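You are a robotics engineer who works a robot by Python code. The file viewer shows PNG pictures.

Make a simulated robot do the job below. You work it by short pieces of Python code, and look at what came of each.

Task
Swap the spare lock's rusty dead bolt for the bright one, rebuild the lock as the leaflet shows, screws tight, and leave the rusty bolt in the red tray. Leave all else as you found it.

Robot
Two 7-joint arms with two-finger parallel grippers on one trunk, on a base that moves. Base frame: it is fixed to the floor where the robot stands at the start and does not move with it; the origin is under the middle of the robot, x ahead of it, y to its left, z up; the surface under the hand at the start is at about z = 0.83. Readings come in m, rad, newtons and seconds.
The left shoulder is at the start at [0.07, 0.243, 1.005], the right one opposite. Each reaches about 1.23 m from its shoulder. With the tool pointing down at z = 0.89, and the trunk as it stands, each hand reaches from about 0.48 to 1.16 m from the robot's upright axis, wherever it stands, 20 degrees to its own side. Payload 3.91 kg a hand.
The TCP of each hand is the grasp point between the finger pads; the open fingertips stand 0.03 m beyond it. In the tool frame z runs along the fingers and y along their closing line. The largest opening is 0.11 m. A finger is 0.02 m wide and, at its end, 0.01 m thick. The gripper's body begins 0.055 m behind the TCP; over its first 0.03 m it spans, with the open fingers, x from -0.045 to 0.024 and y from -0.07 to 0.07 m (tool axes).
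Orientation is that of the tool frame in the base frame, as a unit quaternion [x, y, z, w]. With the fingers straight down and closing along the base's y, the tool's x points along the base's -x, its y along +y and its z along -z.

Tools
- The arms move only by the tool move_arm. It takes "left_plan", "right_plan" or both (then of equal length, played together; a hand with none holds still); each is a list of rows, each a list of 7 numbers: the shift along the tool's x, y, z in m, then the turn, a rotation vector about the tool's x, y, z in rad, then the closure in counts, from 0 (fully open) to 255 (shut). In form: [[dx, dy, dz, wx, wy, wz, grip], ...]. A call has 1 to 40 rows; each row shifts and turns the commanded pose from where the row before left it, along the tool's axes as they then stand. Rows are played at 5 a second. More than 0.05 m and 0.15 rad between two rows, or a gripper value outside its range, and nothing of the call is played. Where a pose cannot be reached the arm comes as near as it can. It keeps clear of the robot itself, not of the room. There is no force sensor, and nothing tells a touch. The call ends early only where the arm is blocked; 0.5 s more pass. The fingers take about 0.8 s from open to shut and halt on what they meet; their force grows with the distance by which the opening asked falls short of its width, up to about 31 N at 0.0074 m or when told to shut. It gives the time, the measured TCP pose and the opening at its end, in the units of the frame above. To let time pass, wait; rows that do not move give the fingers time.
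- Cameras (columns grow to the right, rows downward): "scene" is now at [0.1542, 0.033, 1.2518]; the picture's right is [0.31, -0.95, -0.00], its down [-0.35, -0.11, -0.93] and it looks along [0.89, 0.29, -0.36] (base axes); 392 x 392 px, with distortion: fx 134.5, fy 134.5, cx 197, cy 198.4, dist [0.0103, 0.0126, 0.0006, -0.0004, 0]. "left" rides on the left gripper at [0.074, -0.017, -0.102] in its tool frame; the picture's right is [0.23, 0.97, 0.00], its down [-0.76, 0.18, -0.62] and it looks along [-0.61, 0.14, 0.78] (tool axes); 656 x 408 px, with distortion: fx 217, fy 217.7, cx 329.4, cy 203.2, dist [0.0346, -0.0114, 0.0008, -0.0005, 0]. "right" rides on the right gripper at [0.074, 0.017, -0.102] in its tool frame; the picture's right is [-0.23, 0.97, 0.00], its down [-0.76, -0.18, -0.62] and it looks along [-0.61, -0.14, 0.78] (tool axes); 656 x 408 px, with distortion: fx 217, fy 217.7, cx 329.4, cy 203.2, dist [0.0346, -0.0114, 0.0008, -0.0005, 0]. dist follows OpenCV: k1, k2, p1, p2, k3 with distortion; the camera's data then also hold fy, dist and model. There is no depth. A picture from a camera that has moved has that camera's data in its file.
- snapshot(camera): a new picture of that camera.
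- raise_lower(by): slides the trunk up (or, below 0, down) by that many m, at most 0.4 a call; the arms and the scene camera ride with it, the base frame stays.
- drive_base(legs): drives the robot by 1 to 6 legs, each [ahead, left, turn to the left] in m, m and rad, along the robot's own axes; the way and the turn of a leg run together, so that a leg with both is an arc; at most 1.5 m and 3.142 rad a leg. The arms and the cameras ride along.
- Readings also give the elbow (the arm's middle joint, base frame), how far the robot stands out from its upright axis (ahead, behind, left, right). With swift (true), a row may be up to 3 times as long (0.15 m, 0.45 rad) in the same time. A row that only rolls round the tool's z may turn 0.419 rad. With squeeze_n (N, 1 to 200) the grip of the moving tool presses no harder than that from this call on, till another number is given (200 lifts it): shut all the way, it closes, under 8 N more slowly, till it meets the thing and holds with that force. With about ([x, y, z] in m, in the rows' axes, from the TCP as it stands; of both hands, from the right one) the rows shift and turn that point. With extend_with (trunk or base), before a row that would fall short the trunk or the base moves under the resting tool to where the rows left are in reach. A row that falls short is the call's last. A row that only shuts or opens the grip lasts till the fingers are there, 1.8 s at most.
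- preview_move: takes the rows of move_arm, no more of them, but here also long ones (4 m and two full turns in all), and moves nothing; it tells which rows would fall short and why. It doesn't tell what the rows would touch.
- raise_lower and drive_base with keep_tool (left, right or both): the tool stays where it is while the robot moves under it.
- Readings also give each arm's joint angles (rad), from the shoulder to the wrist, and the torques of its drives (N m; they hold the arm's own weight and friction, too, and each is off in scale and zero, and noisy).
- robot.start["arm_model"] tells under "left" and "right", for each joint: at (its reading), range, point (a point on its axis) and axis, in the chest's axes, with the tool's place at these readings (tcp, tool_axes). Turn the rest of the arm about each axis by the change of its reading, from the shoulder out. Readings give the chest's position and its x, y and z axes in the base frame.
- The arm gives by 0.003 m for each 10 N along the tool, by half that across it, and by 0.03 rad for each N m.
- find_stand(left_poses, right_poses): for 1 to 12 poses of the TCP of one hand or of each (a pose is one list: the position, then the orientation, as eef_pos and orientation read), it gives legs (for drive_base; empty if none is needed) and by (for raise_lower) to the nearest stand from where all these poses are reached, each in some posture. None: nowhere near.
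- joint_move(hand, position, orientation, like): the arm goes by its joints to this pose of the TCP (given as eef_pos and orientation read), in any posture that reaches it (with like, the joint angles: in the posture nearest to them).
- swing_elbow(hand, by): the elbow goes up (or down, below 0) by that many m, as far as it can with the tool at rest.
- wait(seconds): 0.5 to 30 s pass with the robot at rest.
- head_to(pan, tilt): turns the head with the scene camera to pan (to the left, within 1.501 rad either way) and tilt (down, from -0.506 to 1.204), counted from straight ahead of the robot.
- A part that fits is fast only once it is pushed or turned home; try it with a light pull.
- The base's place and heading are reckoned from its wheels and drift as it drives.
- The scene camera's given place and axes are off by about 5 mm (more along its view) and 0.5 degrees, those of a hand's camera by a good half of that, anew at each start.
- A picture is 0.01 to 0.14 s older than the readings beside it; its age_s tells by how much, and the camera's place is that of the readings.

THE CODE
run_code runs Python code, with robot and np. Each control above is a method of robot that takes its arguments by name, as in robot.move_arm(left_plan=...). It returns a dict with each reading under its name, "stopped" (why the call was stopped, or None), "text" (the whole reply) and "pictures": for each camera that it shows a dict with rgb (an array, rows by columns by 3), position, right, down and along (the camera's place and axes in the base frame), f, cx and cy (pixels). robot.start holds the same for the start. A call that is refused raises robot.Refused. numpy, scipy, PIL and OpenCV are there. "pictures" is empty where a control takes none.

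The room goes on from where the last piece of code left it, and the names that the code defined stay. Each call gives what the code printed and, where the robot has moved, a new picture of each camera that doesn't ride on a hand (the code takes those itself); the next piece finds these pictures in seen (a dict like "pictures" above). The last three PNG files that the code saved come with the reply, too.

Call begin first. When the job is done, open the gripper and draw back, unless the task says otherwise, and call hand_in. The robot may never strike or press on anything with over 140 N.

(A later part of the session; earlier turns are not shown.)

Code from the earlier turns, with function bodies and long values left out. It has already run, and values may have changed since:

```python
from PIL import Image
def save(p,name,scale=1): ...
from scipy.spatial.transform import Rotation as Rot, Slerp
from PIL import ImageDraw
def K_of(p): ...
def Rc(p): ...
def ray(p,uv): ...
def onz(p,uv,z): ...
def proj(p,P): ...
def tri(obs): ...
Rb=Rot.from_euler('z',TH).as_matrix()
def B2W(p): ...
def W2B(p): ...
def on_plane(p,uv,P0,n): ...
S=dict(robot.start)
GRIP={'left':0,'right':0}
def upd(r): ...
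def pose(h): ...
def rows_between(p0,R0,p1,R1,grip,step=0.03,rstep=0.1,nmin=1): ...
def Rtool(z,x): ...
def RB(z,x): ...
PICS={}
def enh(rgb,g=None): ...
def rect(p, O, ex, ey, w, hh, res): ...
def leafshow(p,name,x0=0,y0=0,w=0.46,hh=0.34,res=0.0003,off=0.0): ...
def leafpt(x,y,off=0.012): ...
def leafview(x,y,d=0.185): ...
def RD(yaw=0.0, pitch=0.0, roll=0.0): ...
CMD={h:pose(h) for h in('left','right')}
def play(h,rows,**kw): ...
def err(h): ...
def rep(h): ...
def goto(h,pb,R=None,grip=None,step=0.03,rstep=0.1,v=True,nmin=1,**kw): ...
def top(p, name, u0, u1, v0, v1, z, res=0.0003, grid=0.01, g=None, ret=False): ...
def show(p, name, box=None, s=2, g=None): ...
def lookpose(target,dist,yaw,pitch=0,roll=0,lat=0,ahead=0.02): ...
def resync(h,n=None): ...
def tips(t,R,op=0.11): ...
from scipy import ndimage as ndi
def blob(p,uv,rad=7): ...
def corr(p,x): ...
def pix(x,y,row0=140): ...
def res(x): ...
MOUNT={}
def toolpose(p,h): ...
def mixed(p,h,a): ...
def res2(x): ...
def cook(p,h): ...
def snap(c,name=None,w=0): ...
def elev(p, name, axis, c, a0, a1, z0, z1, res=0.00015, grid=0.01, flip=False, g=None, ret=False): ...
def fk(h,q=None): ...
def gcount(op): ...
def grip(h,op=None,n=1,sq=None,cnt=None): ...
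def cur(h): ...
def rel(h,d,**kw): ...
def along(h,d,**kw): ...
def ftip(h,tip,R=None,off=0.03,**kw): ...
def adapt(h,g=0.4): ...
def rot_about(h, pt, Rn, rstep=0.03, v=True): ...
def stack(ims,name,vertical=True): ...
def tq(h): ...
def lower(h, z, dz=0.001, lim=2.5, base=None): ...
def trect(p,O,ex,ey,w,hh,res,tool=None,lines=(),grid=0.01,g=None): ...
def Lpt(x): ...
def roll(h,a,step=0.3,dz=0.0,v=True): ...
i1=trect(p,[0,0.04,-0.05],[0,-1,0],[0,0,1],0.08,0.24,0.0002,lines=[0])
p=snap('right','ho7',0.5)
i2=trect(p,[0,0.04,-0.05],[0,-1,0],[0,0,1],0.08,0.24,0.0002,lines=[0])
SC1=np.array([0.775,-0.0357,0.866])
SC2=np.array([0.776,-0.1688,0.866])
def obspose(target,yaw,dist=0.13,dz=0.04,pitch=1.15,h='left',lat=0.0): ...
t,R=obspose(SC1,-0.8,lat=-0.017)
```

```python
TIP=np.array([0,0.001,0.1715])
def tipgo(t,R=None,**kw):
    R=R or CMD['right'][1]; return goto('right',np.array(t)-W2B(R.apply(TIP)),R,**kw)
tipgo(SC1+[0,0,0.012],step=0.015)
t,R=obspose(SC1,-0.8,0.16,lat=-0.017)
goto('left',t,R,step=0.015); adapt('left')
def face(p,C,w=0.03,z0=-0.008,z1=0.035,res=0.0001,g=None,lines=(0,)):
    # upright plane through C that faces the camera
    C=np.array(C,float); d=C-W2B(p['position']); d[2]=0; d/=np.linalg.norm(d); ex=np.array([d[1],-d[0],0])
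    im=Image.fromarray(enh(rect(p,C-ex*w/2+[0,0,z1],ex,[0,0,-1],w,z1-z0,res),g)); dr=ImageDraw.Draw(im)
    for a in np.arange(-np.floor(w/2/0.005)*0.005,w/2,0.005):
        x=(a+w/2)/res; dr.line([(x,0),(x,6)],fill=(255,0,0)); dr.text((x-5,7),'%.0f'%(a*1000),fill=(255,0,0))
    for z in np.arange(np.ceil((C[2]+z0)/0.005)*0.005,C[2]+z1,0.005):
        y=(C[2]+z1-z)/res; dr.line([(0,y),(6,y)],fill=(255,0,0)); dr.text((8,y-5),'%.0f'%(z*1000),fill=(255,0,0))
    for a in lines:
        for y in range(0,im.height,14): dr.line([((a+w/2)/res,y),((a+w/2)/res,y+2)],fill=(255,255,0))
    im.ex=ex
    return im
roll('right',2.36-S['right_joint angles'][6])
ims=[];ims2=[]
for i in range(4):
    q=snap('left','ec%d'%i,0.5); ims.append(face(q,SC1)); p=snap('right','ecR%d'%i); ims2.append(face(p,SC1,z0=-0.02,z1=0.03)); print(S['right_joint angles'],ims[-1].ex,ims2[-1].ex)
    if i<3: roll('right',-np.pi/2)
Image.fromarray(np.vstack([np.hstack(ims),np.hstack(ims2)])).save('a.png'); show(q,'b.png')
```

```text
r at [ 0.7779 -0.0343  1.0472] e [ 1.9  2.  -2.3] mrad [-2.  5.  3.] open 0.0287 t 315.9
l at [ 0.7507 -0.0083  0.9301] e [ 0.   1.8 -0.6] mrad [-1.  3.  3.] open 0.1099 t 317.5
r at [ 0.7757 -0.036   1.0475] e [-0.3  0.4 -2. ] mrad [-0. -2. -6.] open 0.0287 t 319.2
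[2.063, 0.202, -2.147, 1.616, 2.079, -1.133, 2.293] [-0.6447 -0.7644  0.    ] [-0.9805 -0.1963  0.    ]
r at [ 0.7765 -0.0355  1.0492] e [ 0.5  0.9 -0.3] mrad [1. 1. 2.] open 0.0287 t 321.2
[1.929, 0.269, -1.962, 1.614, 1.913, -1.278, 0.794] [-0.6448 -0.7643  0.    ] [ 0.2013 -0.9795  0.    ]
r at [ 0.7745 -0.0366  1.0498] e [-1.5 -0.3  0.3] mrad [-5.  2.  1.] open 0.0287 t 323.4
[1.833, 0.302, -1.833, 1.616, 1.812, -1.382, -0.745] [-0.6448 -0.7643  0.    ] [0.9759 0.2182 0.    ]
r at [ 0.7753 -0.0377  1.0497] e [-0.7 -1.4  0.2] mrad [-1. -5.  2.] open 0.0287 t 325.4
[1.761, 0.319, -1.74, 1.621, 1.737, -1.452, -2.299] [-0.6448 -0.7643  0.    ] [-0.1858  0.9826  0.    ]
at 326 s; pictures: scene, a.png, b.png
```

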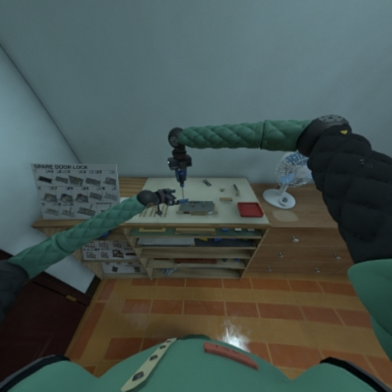

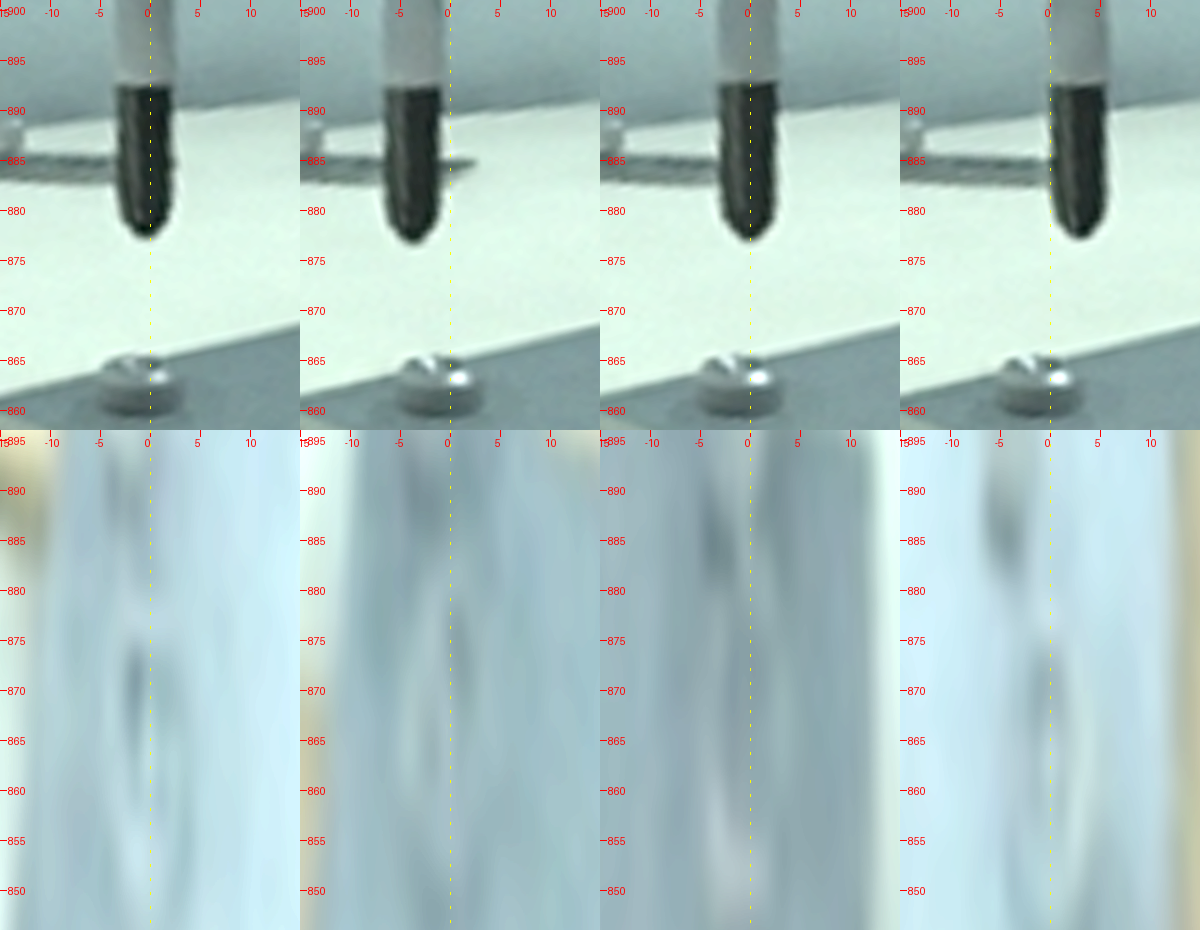

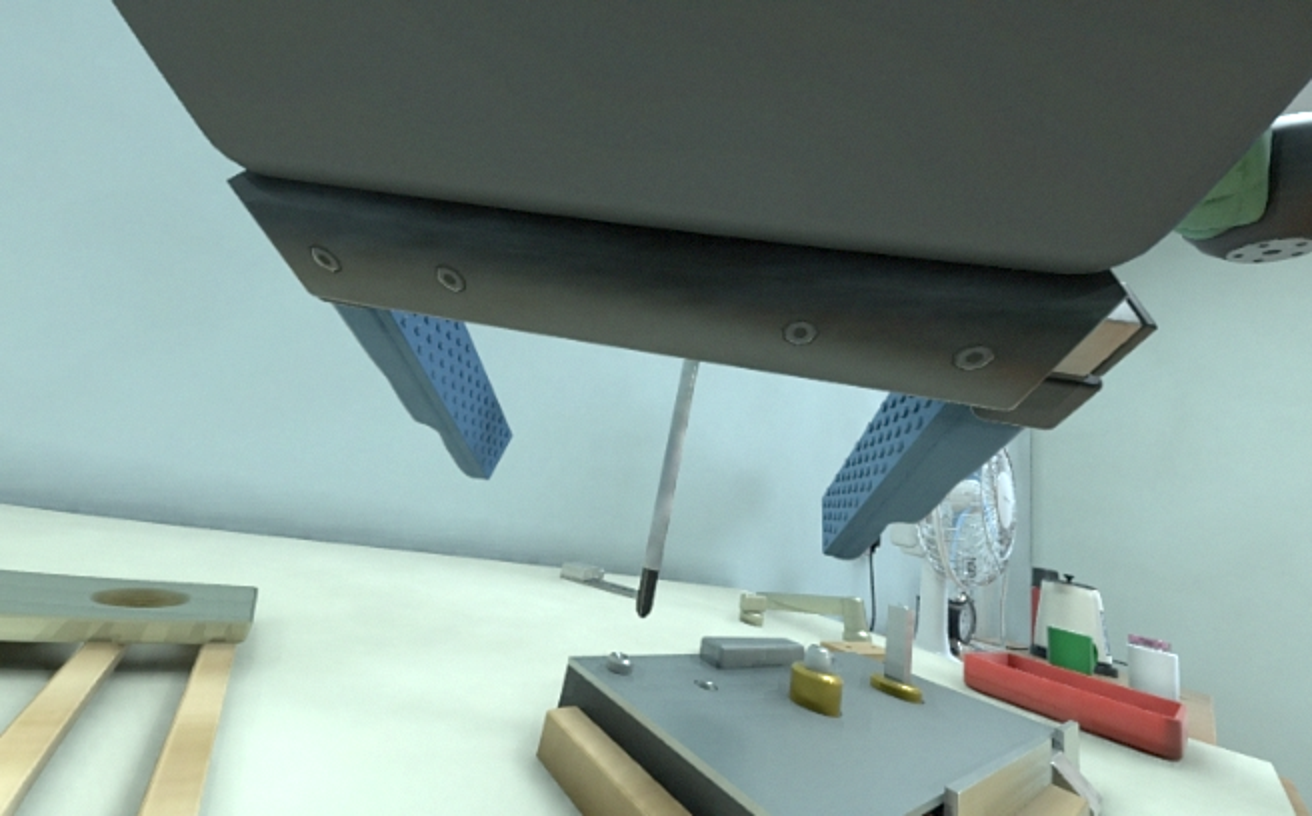

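```python
def tipdet(q,C,z0=-0.008,z1=0.045,w=0.03):
    res=0.0001; C=np.array(C,float); d=C-W2B(q['position']); d[2]=0; d/=np.linalg.norm(d); ex=np.array([d[1],-d[0],0])
    im=rect(q,C-ex*w/2+[0,0,z1],ex,[0,0,-1],w,z1-z0,res).astype(float).mean(2)
    thr=0.33*np.percentile(im,90)
    m=ndi.binary_closing(im<thr,np.ones((3,9))); m=ndi.binary_opening(m,np.ones((25,15)))
    lab,n=ndi.label(m)
    if n==0: return None
    k=1+np.argmax(ndi.sum(m,lab,range(1,n+1))); ys,xs=np.nonzero(lab==k); y0=ys.min()
    cs=[]
    for y in range(y0+20,y0+70):
        row=im[y]; xm=int(xs.mean()); 
        gr=np.gradient(ndi.gaussian_filter1d(row,3)); l=xm-45+np.argmin(gr[max(0,xm-45):xm-10]); r=xm+10+np.argmax(gr[xm+10:xm+45]); cs.append((l+r)/2)
    xc=np.median(cs); col=ndi.gaussian_filter1d(im[:,int(xc)-8:int(xc)+20].mean(1),3); gr=np.gradient(col); a=max(0,y0-15); j=a+np.argmin(gr[a:y0+15])
    lat=(xc+.5)*res-w/2; zt=C[2]+z1-(j+.5)*res
    return lat,zt,ex
A=[];bb=[];zs=[]
for i in range(4):
    lat,zt,ex=tipdet(PICS['ec%d'%i],SC1); tp,tR=PICS['ecR%d'%i]['tool']; M=Rb.T@tR.as_matrix()
    base=W2B(tp)+M[:,2]*0.16
    A.append([ex@M[:,0],ex@M[:,1],1]); bb.append(lat-ex@(base-SC1)); print(lat,zt,W2B(tp)[2]-zt)
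sol_=np.linalg.lstsq(np.array(A),np.array(bb),rcond=None); print(sol_[0]*1000,(np.array(A)@sol_[0]-bb)*1000)
face(PICS['ec0'],SC1,w=0.02,z0=-0.009,z1=0.03,res=0.00004,g=0.5).save('a.png')
```

```text
-0.0005499999999999984 0.8924500000000001 0.15595294440018692
-0.003749999999999998 0.89225 0.15662453426289313
-0.0001499999999999991 0.89275 0.15703020519427457
0.002850000000000002 0.8924500000000001 0.15664811227329667
[-2.3679  0.462  -0.8426] [ 0.2156 -0.2158  0.2155 -0.2153]
at 326 s; pictures: a.png
```

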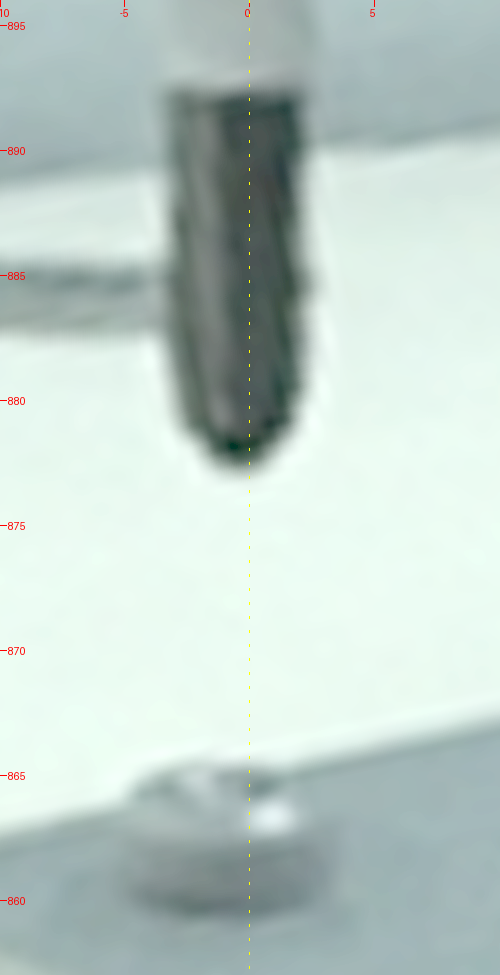

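```python
TIP=np.array([-0.0024,0.0005,0.1718])
def tipcmd(): p,R=CMD['right']; return W2B(p+R.apply(TIP))
def tipmeas(p=None):
    tp,tR=p['tool'] if p else pose('right'); return W2B(tp+tR.apply(TIP))
def turn(a,dz=0.0,step=0.14,v=True):
    # a>0: clockwise seen from above (tighten); about the upright through the tip; dz>0 lifts
    p0,R0=CMD['right']; P=p0+R0.apply(TIP); n=max(1,int(np.ceil(abs(a)/step))); rows=[]; pp,RR=p0,R0
    for i in range(1,n+1):
        D=Rot.from_euler('z',-a*i/n); p1=P+D.apply(p0-P)+[0,0,dz*i/n]; R1=D*R0
        rows+=rows_between(pp,RR,p1,R1,GRIP['right'],0.05,0.15); pp,RR=p1,R1
    play('right',rows)
    if v: st()
def st(): print('tip cmd',tipcmd(),'meas-cmd',np.round((tipmeas()-tipcmd())*1000,1),'q7',S['right_joint angles'][6],'tq',tq('right')[[0,2,4,5,6]],'open',S['right_opening'])
def both(C,name='a.png',w=0.5):
    q=snap('left','oL',w); p=snap('right','oR')
    i1=face(q,C,w=0.03,z0=-0.01,z1=0.03,res=0.00006,g=0.7); i2=top(p,None,C[0]-0.02,C[0]+0.02,C[1]-0.02,C[1]+0.02,C[2],0.00006,0.005,ret=True)
    d=ImageDraw.Draw(i2); t=tipmeas(p); X=W2B(onz(p,proj(p,B2W(t))[0],C[2]))
    for P,col in((t,(255,0,0)),(X,(0,255,0))):
        x,y=(C[1]+0.02-P[1])/0.00006,(C[0]+0.02-P[0])/0.00006; d.line([(x-10,y),(x+10,y)],fill=col); d.line([(x,y-10),(x,y+10)],fill=col)
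    stack([i1,i2],name,False); print('det',tipdet(q,C),'tip',t)
turn(4.66)
tipgo(SC1+[0,0,0.003],step=0.003); st()
both(SC1)
```

```text
tip cmd [ 0.7735 -0.038   0.8777] meas-cmd [-1.   0.4 -0.5] q7 2.265 tq [50.79 19.21 -0.02  0.06  0.45] open 0.0287
r at [ 0.774  -0.0324  1.0411] e [0.8 0.9 0.3] mrad [-3.  4. -2.] open 0.0287 t 334.2
tip cmd [ 0.775  -0.0357  0.869 ] meas-cmd [0.2 0.4 0.3] q7 2.264 tq [53.69 19.24 -0.22  0.15  0.42] open 0.0287
det (np.float64(-0.0009499999999999995), np.float64(0.88515), array([-0.6449, -0.7643,  0.    ])) tip [ 0.7752 -0.0348  0.8698]
at 335 s; pictures: scene, a.png
```

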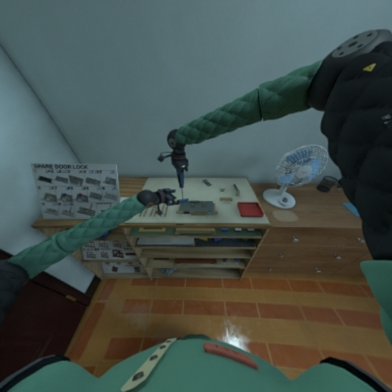

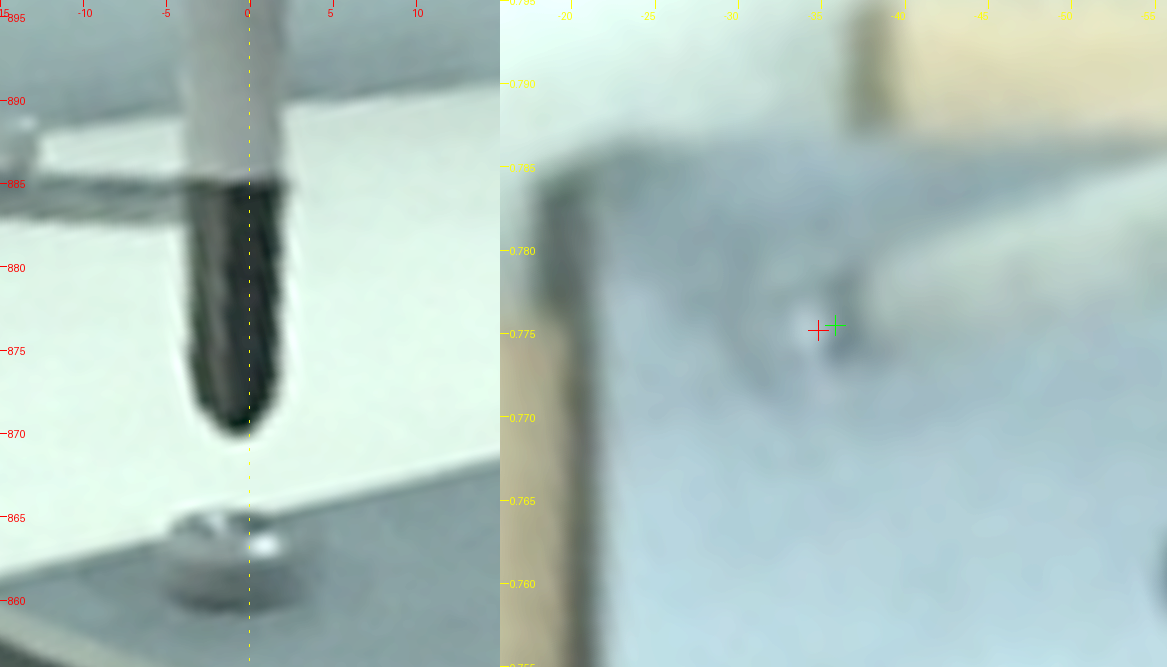

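```python
def down(n,dz=0.001,C=None):
    C=SC1 if C is None else C
    for i in range(n):
        rel('right',[0,0,-dz],v=False); q=snap('left','oL',0.5); dd=tipdet(q,C)
        print('cmd z %.4f'%tipcmd()[2],'meas-cmd',np.round((tipmeas()-tipcmd())*1000,1),'seen lat %.1f z %.4f'%(dd[0]*1000,dd[1]-0.0152),tq('right')[[0,2,4,5,6]])
down(9)
both(SC1,w=0)
```

```text
cmd z 0.8680 meas-cmd [0.1 1.  0.5] seen lat -1.0 z 0.8682 [52.79 20.53 -0.02  0.15  0.31]
cmd z 0.8670 meas-cmd [-0.9 -0.4  0.1] seen lat -0.6 z 0.8670 [52.13 18.31  0.12 -0.03  0.27]
cmd z 0.8660 meas-cmd [0.  0.5 0.4] seen lat -0.7 z 0.8662 [52.7  19.83 -0.01  0.3   0.02]
cmd z 0.8650 meas-cmd [-0.   0.1  0.6] seen lat -1.0 z 0.8649 [52.42 18.06  0.12  0.12 -0.12]
cmd z 0.8640 meas-cmd [-0.4 -1.1  0.2] seen lat -0.4 z 0.8641 [53.13 19.17  0.    0.01  0.3 ]
cmd z 0.8630 meas-cmd [ 1.5 -0.   0.6] seen lat -0.9 z 0.8628 [50.82 20.73 -0.22  0.18 -0.02]
cmd z 0.8620 meas-cmd [ 1.4 -0.2  1.5] seen lat -1.1 z 0.8625 [50.17 18.1  -0.21 -0.02  0.32]
cmd z 0.8610 meas-cmd [1.1 0.1 2.5] seen lat -0.3 z 0.8628 [49.37 17.28 -0.36  0.39  0.22]
cmd z 0.8600 meas-cmd [1.1 0.1 3.4] seen lat -0.3 z 0.8628 [46.29 15.02 -0.34  0.13  0.16]
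det (np.float64(-0.0002999999999999982), np.float64(0.87795), array([-0.6404, -0.768 ,  0.    ])) tip [ 0.7763 -0.0358  0.8627]
at 344 s; pictures: scene, a.png
```

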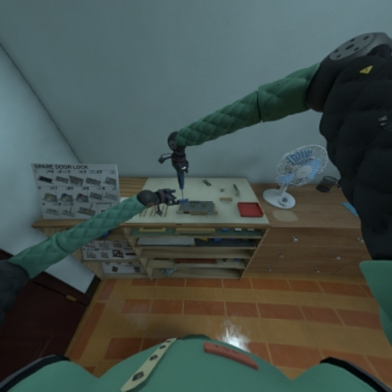

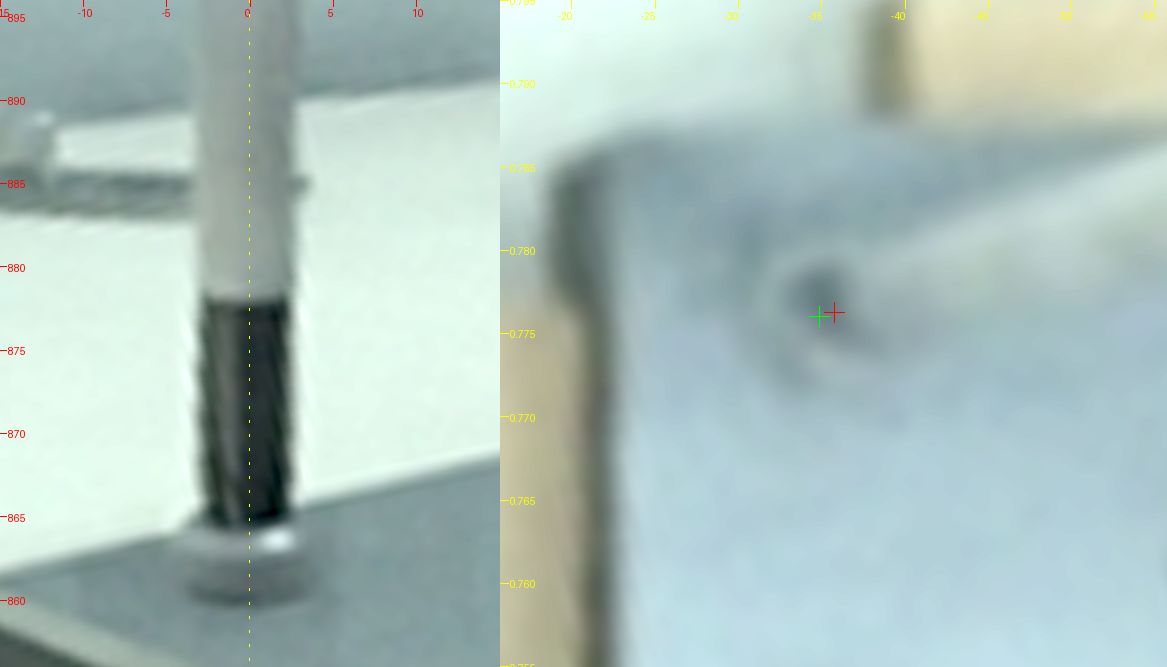

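```python
def look(C,ret=True):
    q=snap('left','oL',0.5); dd=tipdet(q,C)
    print('cmd z %.4f'%tipcmd()[2],'m-c',np.round((tipmeas()-tipcmd())*1000,1),'seen lat %.1f z %.4f'%(dd[0]*1000,dd[1]-0.0152),'q7',S['right_joint angles'][6],'yawerr %.0f'%err('right')[1][2],tq('right')[[0,2,4,5,6]])
    return face(q,C,w=0.016,z0=-0.01,z1=0.018,res=0.00007,g=0.7)
ims=[]
for i in range(6):
    turn(-0.28,v=False); ims.append(look(SC1))
stack(ims,'a.png',False)
```

```text
cmd z 0.8600 m-c [0.  1.5 3.5] seen lat -0.2 z 0.8628 q7 1.998 yawerr -0 [47.59 18.24 -0.13  0.02 -0.05]
cmd z 0.8600 m-c [0.3 1.7 3.6] seen lat -0.3 z 0.8629 q7 1.737 yawerr -2 [48.52 19.35 -0.04  0.05  0.11]
cmd z 0.8600 m-c [-0.7 -0.6  1.5] seen lat -0.3 z 0.8619 q7 1.463 yawerr 1 [47.27 17.06 -0.19  0.4   0.28]
cmd z 0.8600 m-c [-0.2  0.7  1.8] seen lat -0.1 z 0.8619 q7 1.197 yawerr 1 [48.1  17.91 -0.04  0.23  0.03]
cmd z 0.8600 m-c [0.6 0.2 1.8] seen lat -0.3 z 0.8619 q7 0.922 yawerr 1 [50.2  16.91 -0.16  0.25  0.36]
cmd z 0.8600 m-c [0.8 0.8 2.8] seen lat -0.2 z 0.8621 q7 0.648 yawerr 1 [47.88 19.67 -0.1   0.43  0.13]
at 354 s; pictures: scene, a.png
```

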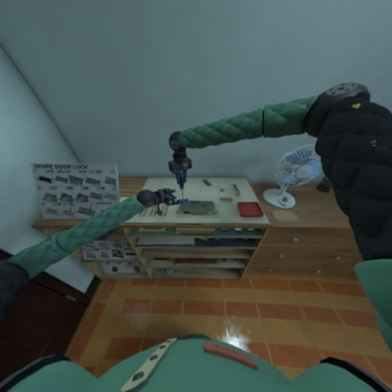

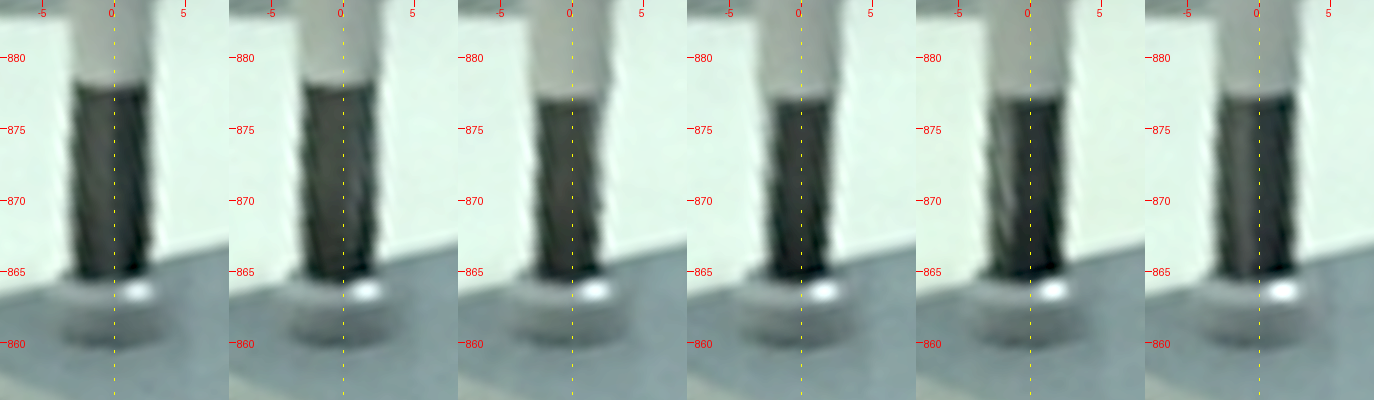

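```python
ims=[]
for i in range(4):
    turn(-0.785,v=False); ims.append(look(SC1))
stack(ims,'a.png',False)
```

```text
cmd z 0.8600 m-c [0.2 0.1 2.4] seen lat -0.4 z 0.8622 q7 -0.126 yawerr -1 [50.78 18.88 -0.29  0.43  0.23]
cmd z 0.8600 m-c [0.2 0.4 1.7] seen lat -0.3 z 0.8624 q7 -0.906 yawerr -2 [49.72 20.52 -0.39  0.25  0.38]
cmd z 0.8600 m-c [ 1.  -0.8  1.8] seen lat -0.5 z 0.8624 q7 -1.691 yawerr 1 [48.79 19.89 -0.26  0.69  0.13]
cmd z 0.8600 m-c [ 0.4 -0.8  2.2] seen lat -0.5 z 0.8624 q7 -2.468 yawerr 4 [49.63 18.91 -0.37  0.75  0.15]
at 363 s; pictures: scene, a.png
```

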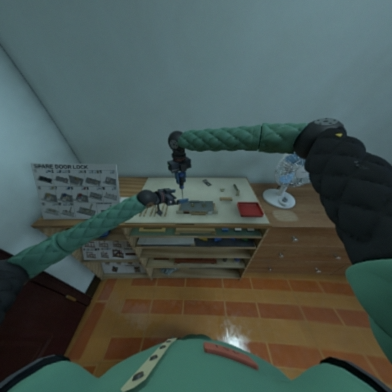

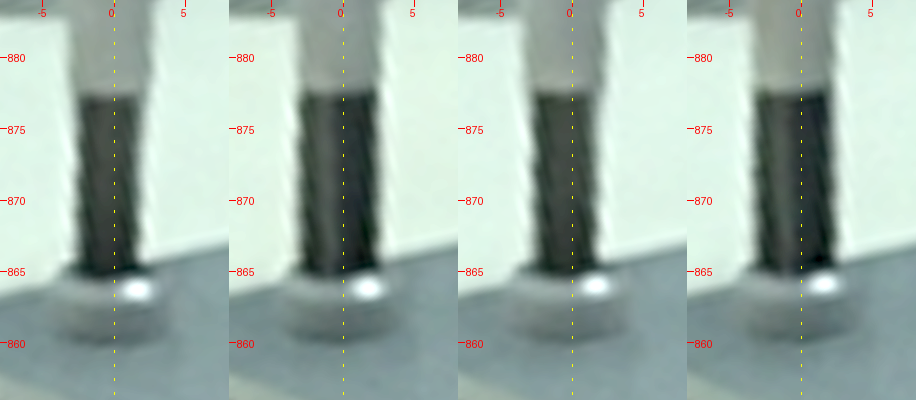

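```python
def stroke(C,zseat,sgn=-1,press=0.002,pitch=0.0008,back=0.08,lift=0.005,pics=None):
    # zseat: tip height when seated; sgn -1 loosens
    tipgo([C[0],C[1],zseat+lift],step=0.003,v=False)
    if pics is not None:
        q=snap('left','oL',0.5); pics.append(face(q,C,w=0.016,z0=-0.01,z1=0.018,res=0.00007,g=0.7))
    turn(-sgn*(1.5*np.pi+back),v=False)
    tipgo([C[0],C[1],zseat-press],step=0.002,v=False)
    look(C)
    turn(sgn*(1.5*np.pi+back),dz=-sgn*0.75*pitch,v=False)
    im=look(C)
    if pics is not None: pics.append(im)
    return tipdet(PICS['oL'],C)[1]-0.0152
ims=[]; zs=0.8624
for k in range(3):
    zs=stroke(SC1,zs,pics=ims); print('---',zs)
stack(ims,'a.png',False)
```

```text
cmd z 0.8604 m-c [0.7 0.6 1.6] seen lat -0.4 z 0.8624 q7 2.238 yawerr 3 [49.35 18.09 -0.46  0.53  0.52]
cmd z 0.8610 m-c [0.5 1.2 1.2] seen lat -0.5 z 0.8629 q7 -2.463 yawerr 1 [51.81 19.46  0.13  0.69  0.54]
--- 0.86295
cmd z 0.8610 m-c [ 0.1 -0.2  1.7] seen lat -0.5 z 0.8629 q7 2.234 yawerr 1 [47.55 16.6   0.    0.6   0.44]
cmd z 0.8616 m-c [ 0.5 -0.2  3.3] seen lat -0.5 z 0.8636 q7 -2.464 yawerr 4 [46.27 18.37  0.    0.67  0.34]
--- 0.86355
cmd z 0.8616 m-c [0.7 3.1 5.5] seen lat -2.4 z 0.8665 q7 2.229 yawerr 0 [41.04 12.94 -0.14  0.32  0.02]
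cmd z 0.8622 m-c [-0.6  1.7  1.3] seen lat -0.6 z 0.8643 q7 -2.466 yawerr -0 [49.48 19.69 -0.35  0.46  0.3 ]
--- 0.8642500000000001
at 419 s; pictures: scene, a.png
```

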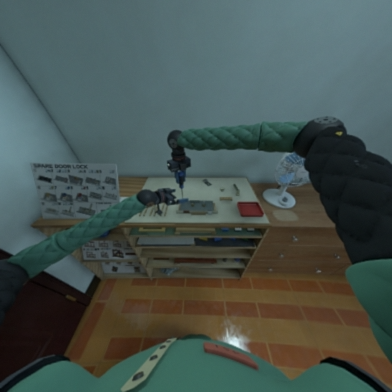

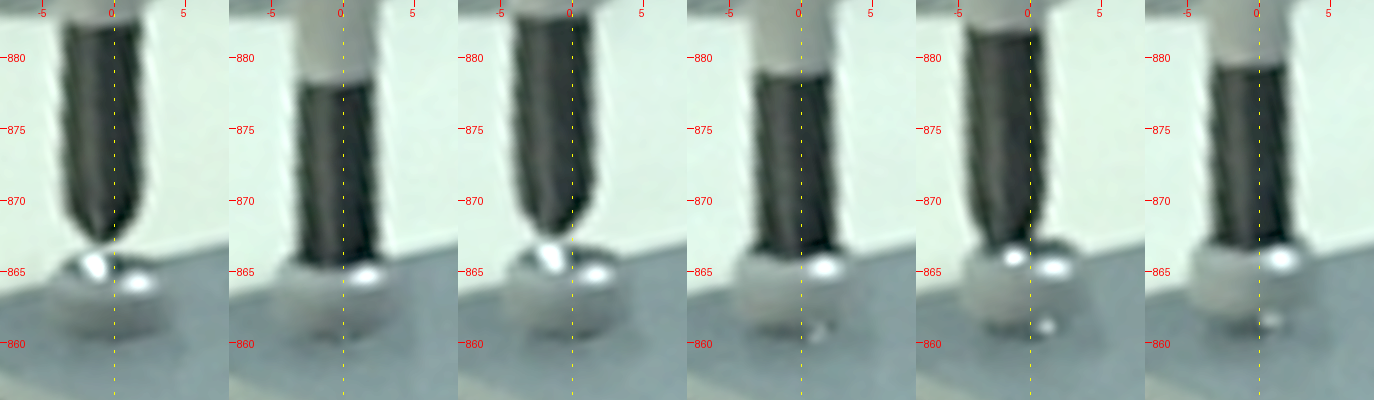

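```python
REF={'lat':-0.0005}
def center(C,z,tol=0.0007,n=4,v=True):
    for i in range(n):
        q=snap('left','oL',0.5); p=snap('right','oR'); lat,zt,ex=tipdet(q,C); ey=np.array([-ex[1],ex[0],0])
        el=lat-REF['lat']; ed=(tipmeas(p)-C)@ey-REF.get('dep',0)
        if v: print('   centre: lat %.1f dep %.1f z %.4f  (pose lat %.1f)'%(el*1000,ed*1000,zt-0.0152,((tipmeas(p)-C)@ex)*1000))
        if abs(el)<tol and abs(ed)<tol*1.3: return True
        if i<n-1: rel('right',-0.8*el*ex-0.7*ed*ey,v=False)
    return False
def stroke(C,zseat,sgn=-1,press=0.002,pitch=0.0008,back=0.08,lift=0.007,pics=None,ang=1.5*np.pi):
    tipgo([C[0],C[1],zseat+lift],step=0.003,v=False)
    if pics is not None:
        q=snap('left','oL',0.5); pics.append(face(q,C,w=0.016,z0=-0.01,z1=0.018,res=0.00007,g=0.7))
    turn(-sgn*(ang+back),v=False)
    tipgo([C[0],C[1],zseat+0.004],step=0.002,v=False)
    center(C,zseat+0.004)
    t=tipcmd(); tipgo([t[0],t[1],zseat-0.0005],step=0.002,v=False)
    tipgo([(t[0]+C[0])/2,(t[1]+C[1])/2,zseat-press],step=0.002,v=False)
    look(C)
    turn(sgn*(ang+back),dz=-sgn*ang/2/np.pi*pitch,v=False)
    im=look(C)
    if pics is not None: pics.append(im)
    dd=tipdet(PICS['oL'],C); REF['lat']=0.5*REF['lat']+0.5*dd[0]
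    return dd[1]-0.0152
ims=[]
for k in range(2):
    zs=stroke(SC1,zs,pics=ims); print('---',zs)
stack(ims,'a.png',False)
```

```text
centre: lat -3.4 dep -0.2 z 0.8674  (pose lat -3.1)
   centre: lat -0.2 dep 0.3 z 0.8665  (pose lat -0.2)
cmd z 0.8623 m-c [0.5 1.1 1.3] seen lat -0.6 z 0.8642 q7 2.229 yawerr 1 [46.23 16.73 -0.19  0.58  0.29]
cmd z 0.8629 m-c [1.1 2.2 1.2] seen lat -0.6 z 0.8649 q7 -2.47 yawerr 2 [45.98 18.5   0.2   0.34  0.42]
--- 0.86485
   centre: lat -2.4 dep -1.8 z 0.8677  (pose lat -2.8)
   centre: lat -2.1 dep -0.9 z 0.8678  (pose lat -2.8)
   centre: lat 1.5 dep -0.8 z 0.8669  (pose lat 0.4)
   centre: lat -0.0 dep 0.7 z 0.8664  (pose lat -1.3)
cmd z 0.8629 m-c [0.5 2.2 1.7] seen lat -0.6 z 0.8649 q7 2.217 yawerr 1 [45.57 15.24 -0.24  0.95  0.23]
cmd z 0.8635 m-c [-0.3  2.1  0.9] seen lat -0.8 z 0.8655 q7 -2.47 yawerr -0 [47.83 20.11 -0.5   0.71  0.12]
--- 0.86545
at 465 s; pictures: scene, a.png
```

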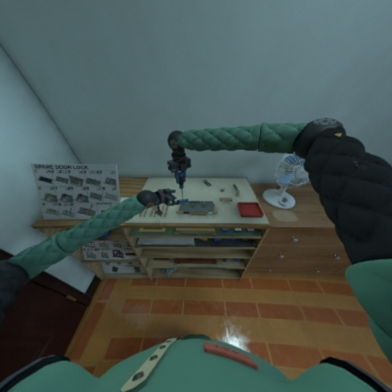

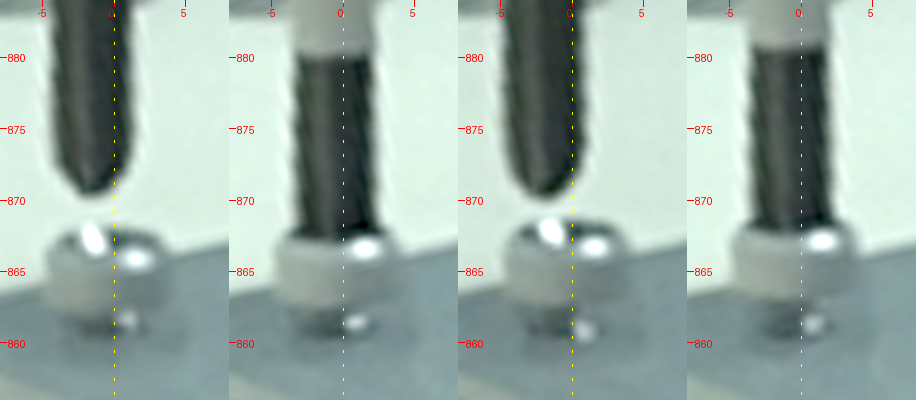

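```python
def stroke(C,zseat,sgn=-1,press=0.0015,pitch=0.0008,back=0.08,lift=0.007,pics=None,ang=1.5*np.pi):
    t=tipcmd(); tipgo([t[0],t[1],zseat+lift],step=0.003,v=False); adapt('right',0.4)
    if pics is not None:
        q=snap('left','oL',0.5); pics.append(face(q,C,w=0.016,z0=-0.01,z1=0.018,res=0.00007,g=0.7))
    tipgo([C[0],C[1],zseat+lift],v=False)
    turn(-sgn*(ang+back),v=False); adapt('right',0.4)
    tipgo([C[0],C[1],zseat+0.0045],step=0.002,v=False)
    center(C,zseat+0.004)
    t=tipcmd(); tipgo([t[0],t[1],zseat-0.0005],step=0.002,v=False)
    tipgo([(t[0]+C[0])/2,(t[1]+C[1])/2,zseat-press],step=0.002,v=False)
    look(C)
    turn(sgn*(ang+back),dz=-sgn*ang/2/np.pi*pitch,v=False)
    im=look(C)
    if pics is not None: pics.append(im)
    dd=tipdet(PICS['oL'],C); REF['lat']=0.5*REF['lat']+0.5*dd[0]
    return dd[1]-0.0152
ims=[]
for k in range(2):
    z_=stroke(SC1,zs,pics=ims); print('---',z_); d_=z_-zs; zs=z_
    if d_<0.00035: break
stack(ims,'a.png',False)
```

```text
centre: lat -0.6 dep -1.0 z 0.8699  (pose lat -1.4)
   centre: lat 0.5 dep -0.0 z 0.8700  (pose lat -0.8)
cmd z 0.8639 m-c [0.5 1.9 0.7] seen lat -0.5 z 0.8654 q7 2.22 yawerr -3 [49.26 17.84  0.02  0.47  0.09]
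cmd z 0.8646 m-c [1.  1.2 1.3] seen lat -1.0 z 0.8659 q7 -2.473 yawerr 5 [49.78 20.7  -0.17 -0.06  0.1 ]
--- 0.86595
   centre: lat 0.5 dep -1.7 z 0.8695  (pose lat -0.6)
   centre: lat 0.9 dep 1.1 z 0.8700  (pose lat -1.2)
   centre: lat -0.6 dep 0.7 z 0.8708  (pose lat -2.8)
cmd z 0.8645 m-c [1.  0.5 1.2] seen lat -0.8 z 0.8663 q7 2.213 yawerr 2 [49.48 18.25  0.16  0.22  0.23]
cmd z 0.8651 m-c [0.4 0.8 1.2] seen lat -1.1 z 0.8660 q7 -2.47 yawerr 3 [49.83 20.58 -0.13  0.41  0.14]
--- 0.86605
at 509 s; pictures: scene, a.png
```

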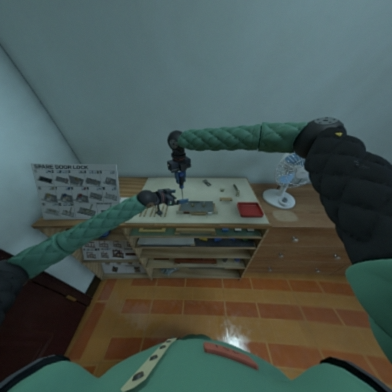

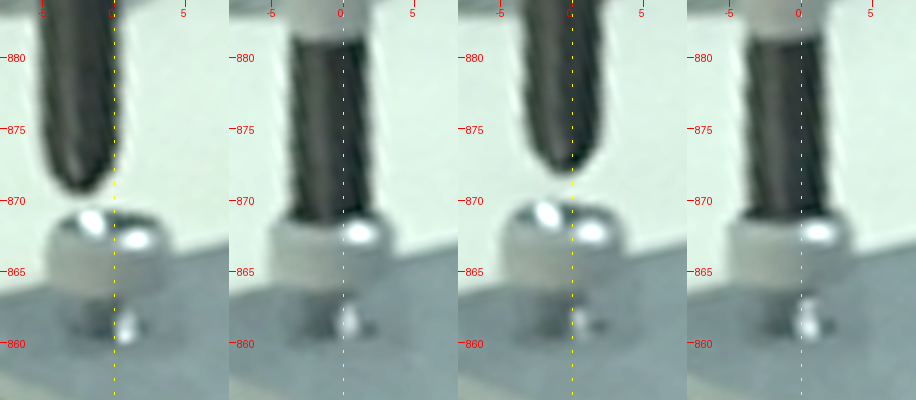

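```python
t=tipcmd(); tipgo([t[0],t[1],0.876],step=0.002)
q=snap('left','oL',0.5); i1=face(q,SC1,w=0.02,z0=-0.01,z1=0.018,res=0.00005,g=0.7)
tipgo([t[0],t[1],0.915],step=0.01); adapt('right')
q=snap('left','oL',0.5); i2=face(q,SC1,w=0.02,z0=-0.01,z1=0.018,res=0.00005,g=0.7)
stack([i1,i2],'a.png',False)
```

```text
r at [ 0.7764 -0.0337  1.0473] e [-1.1 -0.  -0.5] mrad [2. 1. 1.] open 0.0287 t 510.7
r at [ 0.7777 -0.0351  1.085 ] e [ 0.2 -1.5 -1.8] mrad [2. 1. 1.] open 0.0287 t 512.3
at 513 s; pictures: scene, a.png
```

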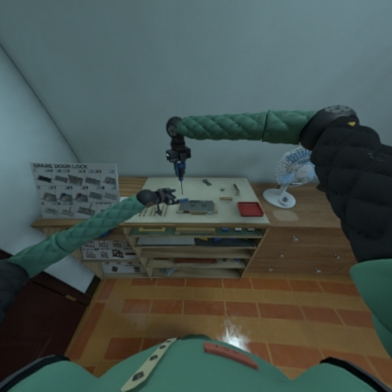

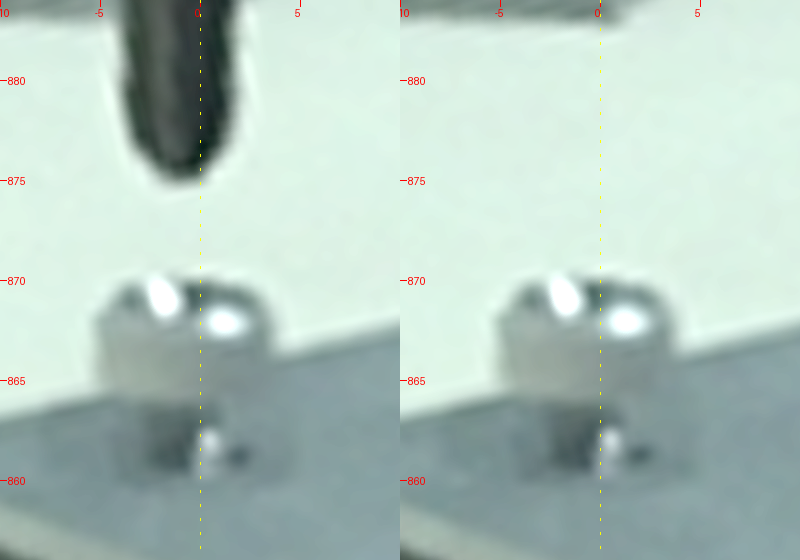

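```python
tipgo(SC2+[0,0,0.049]); turn(4.7); adapt('right')
t,R=obspose(SC2,-0.8,0.16,lat=-0.017)
goto('left',t,R,step=0.02); adapt('left')
tipgo(SC2+[0,0,0.004],step=0.008); st()
both(SC2); show(PICS['oL'],'b.png')
```

```text
r at [ 0.7761 -0.1679  1.0856] e [-1.9 -0.8 -1.2] mrad [ 3. -1.  1.] open 0.0287 t 514.3
tip cmd [ 0.776  -0.1688  0.915 ] meas-cmd [0.3 1.5 0. ] q7 2.035 tq [50.82 20.94  0.16  0.51  0.23] open 0.0287
l at [ 0.7504 -0.1444  0.9323] e [-1.2 -1.3  1.6] mrad [-1.  3.  3.] open 0.1099 t 524.0
r at [ 0.7739 -0.1679  1.0401] e [-0.5 -1.2 -1.7] mrad [1. 0. 4.] open 0.0287 t 525.6
tip cmd [ 0.776  -0.1688  0.87  ] meas-cmd [-0.5 -1.  -1.7] q7 2.053 tq [50.29 18.95  0.12  0.11  0.13] open 0.0287
det (np.float64(0.00045000000000000075), np.float64(0.8844500000000001), array([-0.6351, -0.7724,  0.    ])) tip [ 0.7756 -0.1696  0.8692]
at 526 s; pictures: scene, a.png, b.png
```

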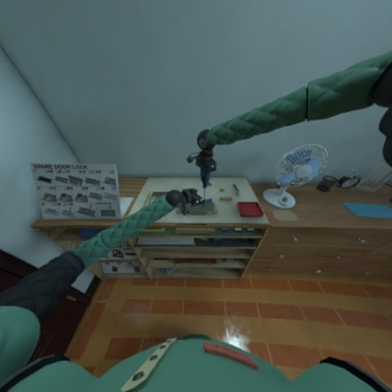

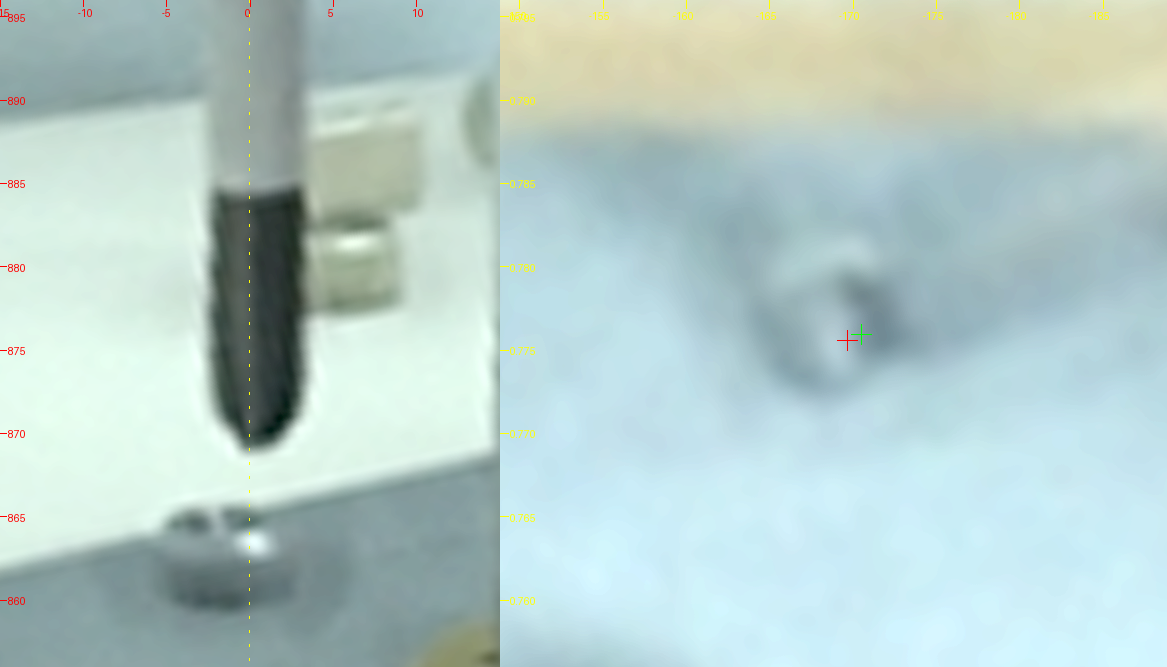

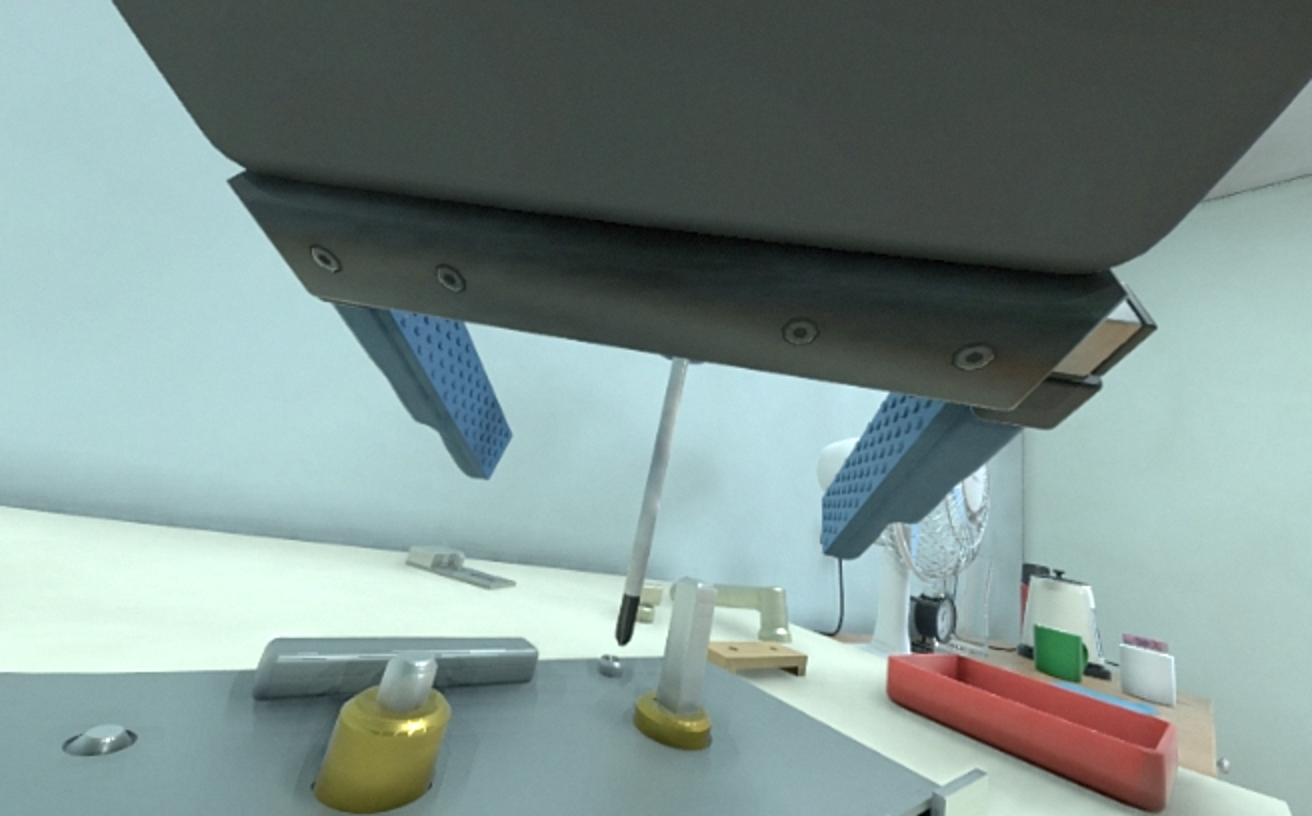

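```python
SC2=np.array([0.7768,-0.1683,0.866]); REF['lat']=-0.0005
adapt('right',0.6); tipgo(SC2+[0,0,0.002],step=0.002)
center(SC2,0.868)
t=tipcmd(); tipgo([t[0],t[1],0.863],step=0.002,v=False); ims=[look(SC2)]
tipgo([t[0],t[1],0.8598],step=0.002,v=False); ims.append(look(SC2))
for i in range(4):
    turn(-0.42,v=False); ims.append(look(SC2))
turn(-2.85,v=False); ims.append(look(SC2))
stack(ims,'a.png',False)
```

```text
r at [ 0.7755 -0.1664  1.0394] e [ 0.3 -0.1 -0.4] mrad [0. 0. 2.] open 0.0287 t 526.7
   centre: lat -0.2 dep -0.4 z 0.8678  (pose lat -0.1)
cmd z 0.8630 m-c [ 0.4  0.5 -0.5] seen lat -1.0 z 0.8630 q7 2.051 yawerr -0 [48.7  18.37  0.01  0.23  0.3 ]
cmd z 0.8598 m-c [-0.5  0.5  2.9] seen lat -0.7 z 0.8627 q7 2.051 yawerr -0 [46.93 17.54 -0.33  0.27  0.06]
cmd z 0.8598 m-c [0.1 0.6 2. ] seen lat -0.6 z 0.8627 q7 1.66 yawerr -2 [48.39 20.12 -0.15  0.44  0.13]
cmd z 0.8598 m-c [0.8 1.7 3.1] seen lat -0.6 z 0.8616 q7 1.26 yawerr -3 [48.05 19.63 -0.31  0.39  0.49]
cmd z 0.8598 m-c [-2.4  0.3  1.9] seen lat -0.5 z 0.8617 q7 0.848 yawerr -4 [50.09 20.65  0.18  0.66  0.3 ]
cmd z 0.8598 m-c [-0.4 -0.   2. ] seen lat -0.5 z 0.8619 q7 0.438 yawerr -6 [47.23 19.19 -0.07  0.    0.2 ]
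cmd z 0.8598 m-c [ 0.3 -0.3  1.6] seen lat -0.6 z 0.8622 q7 -2.395 yawerr -1 [46.63 19.91  0.42  0.18  0.35]
at 543 s; pictures: scene, a.png
```

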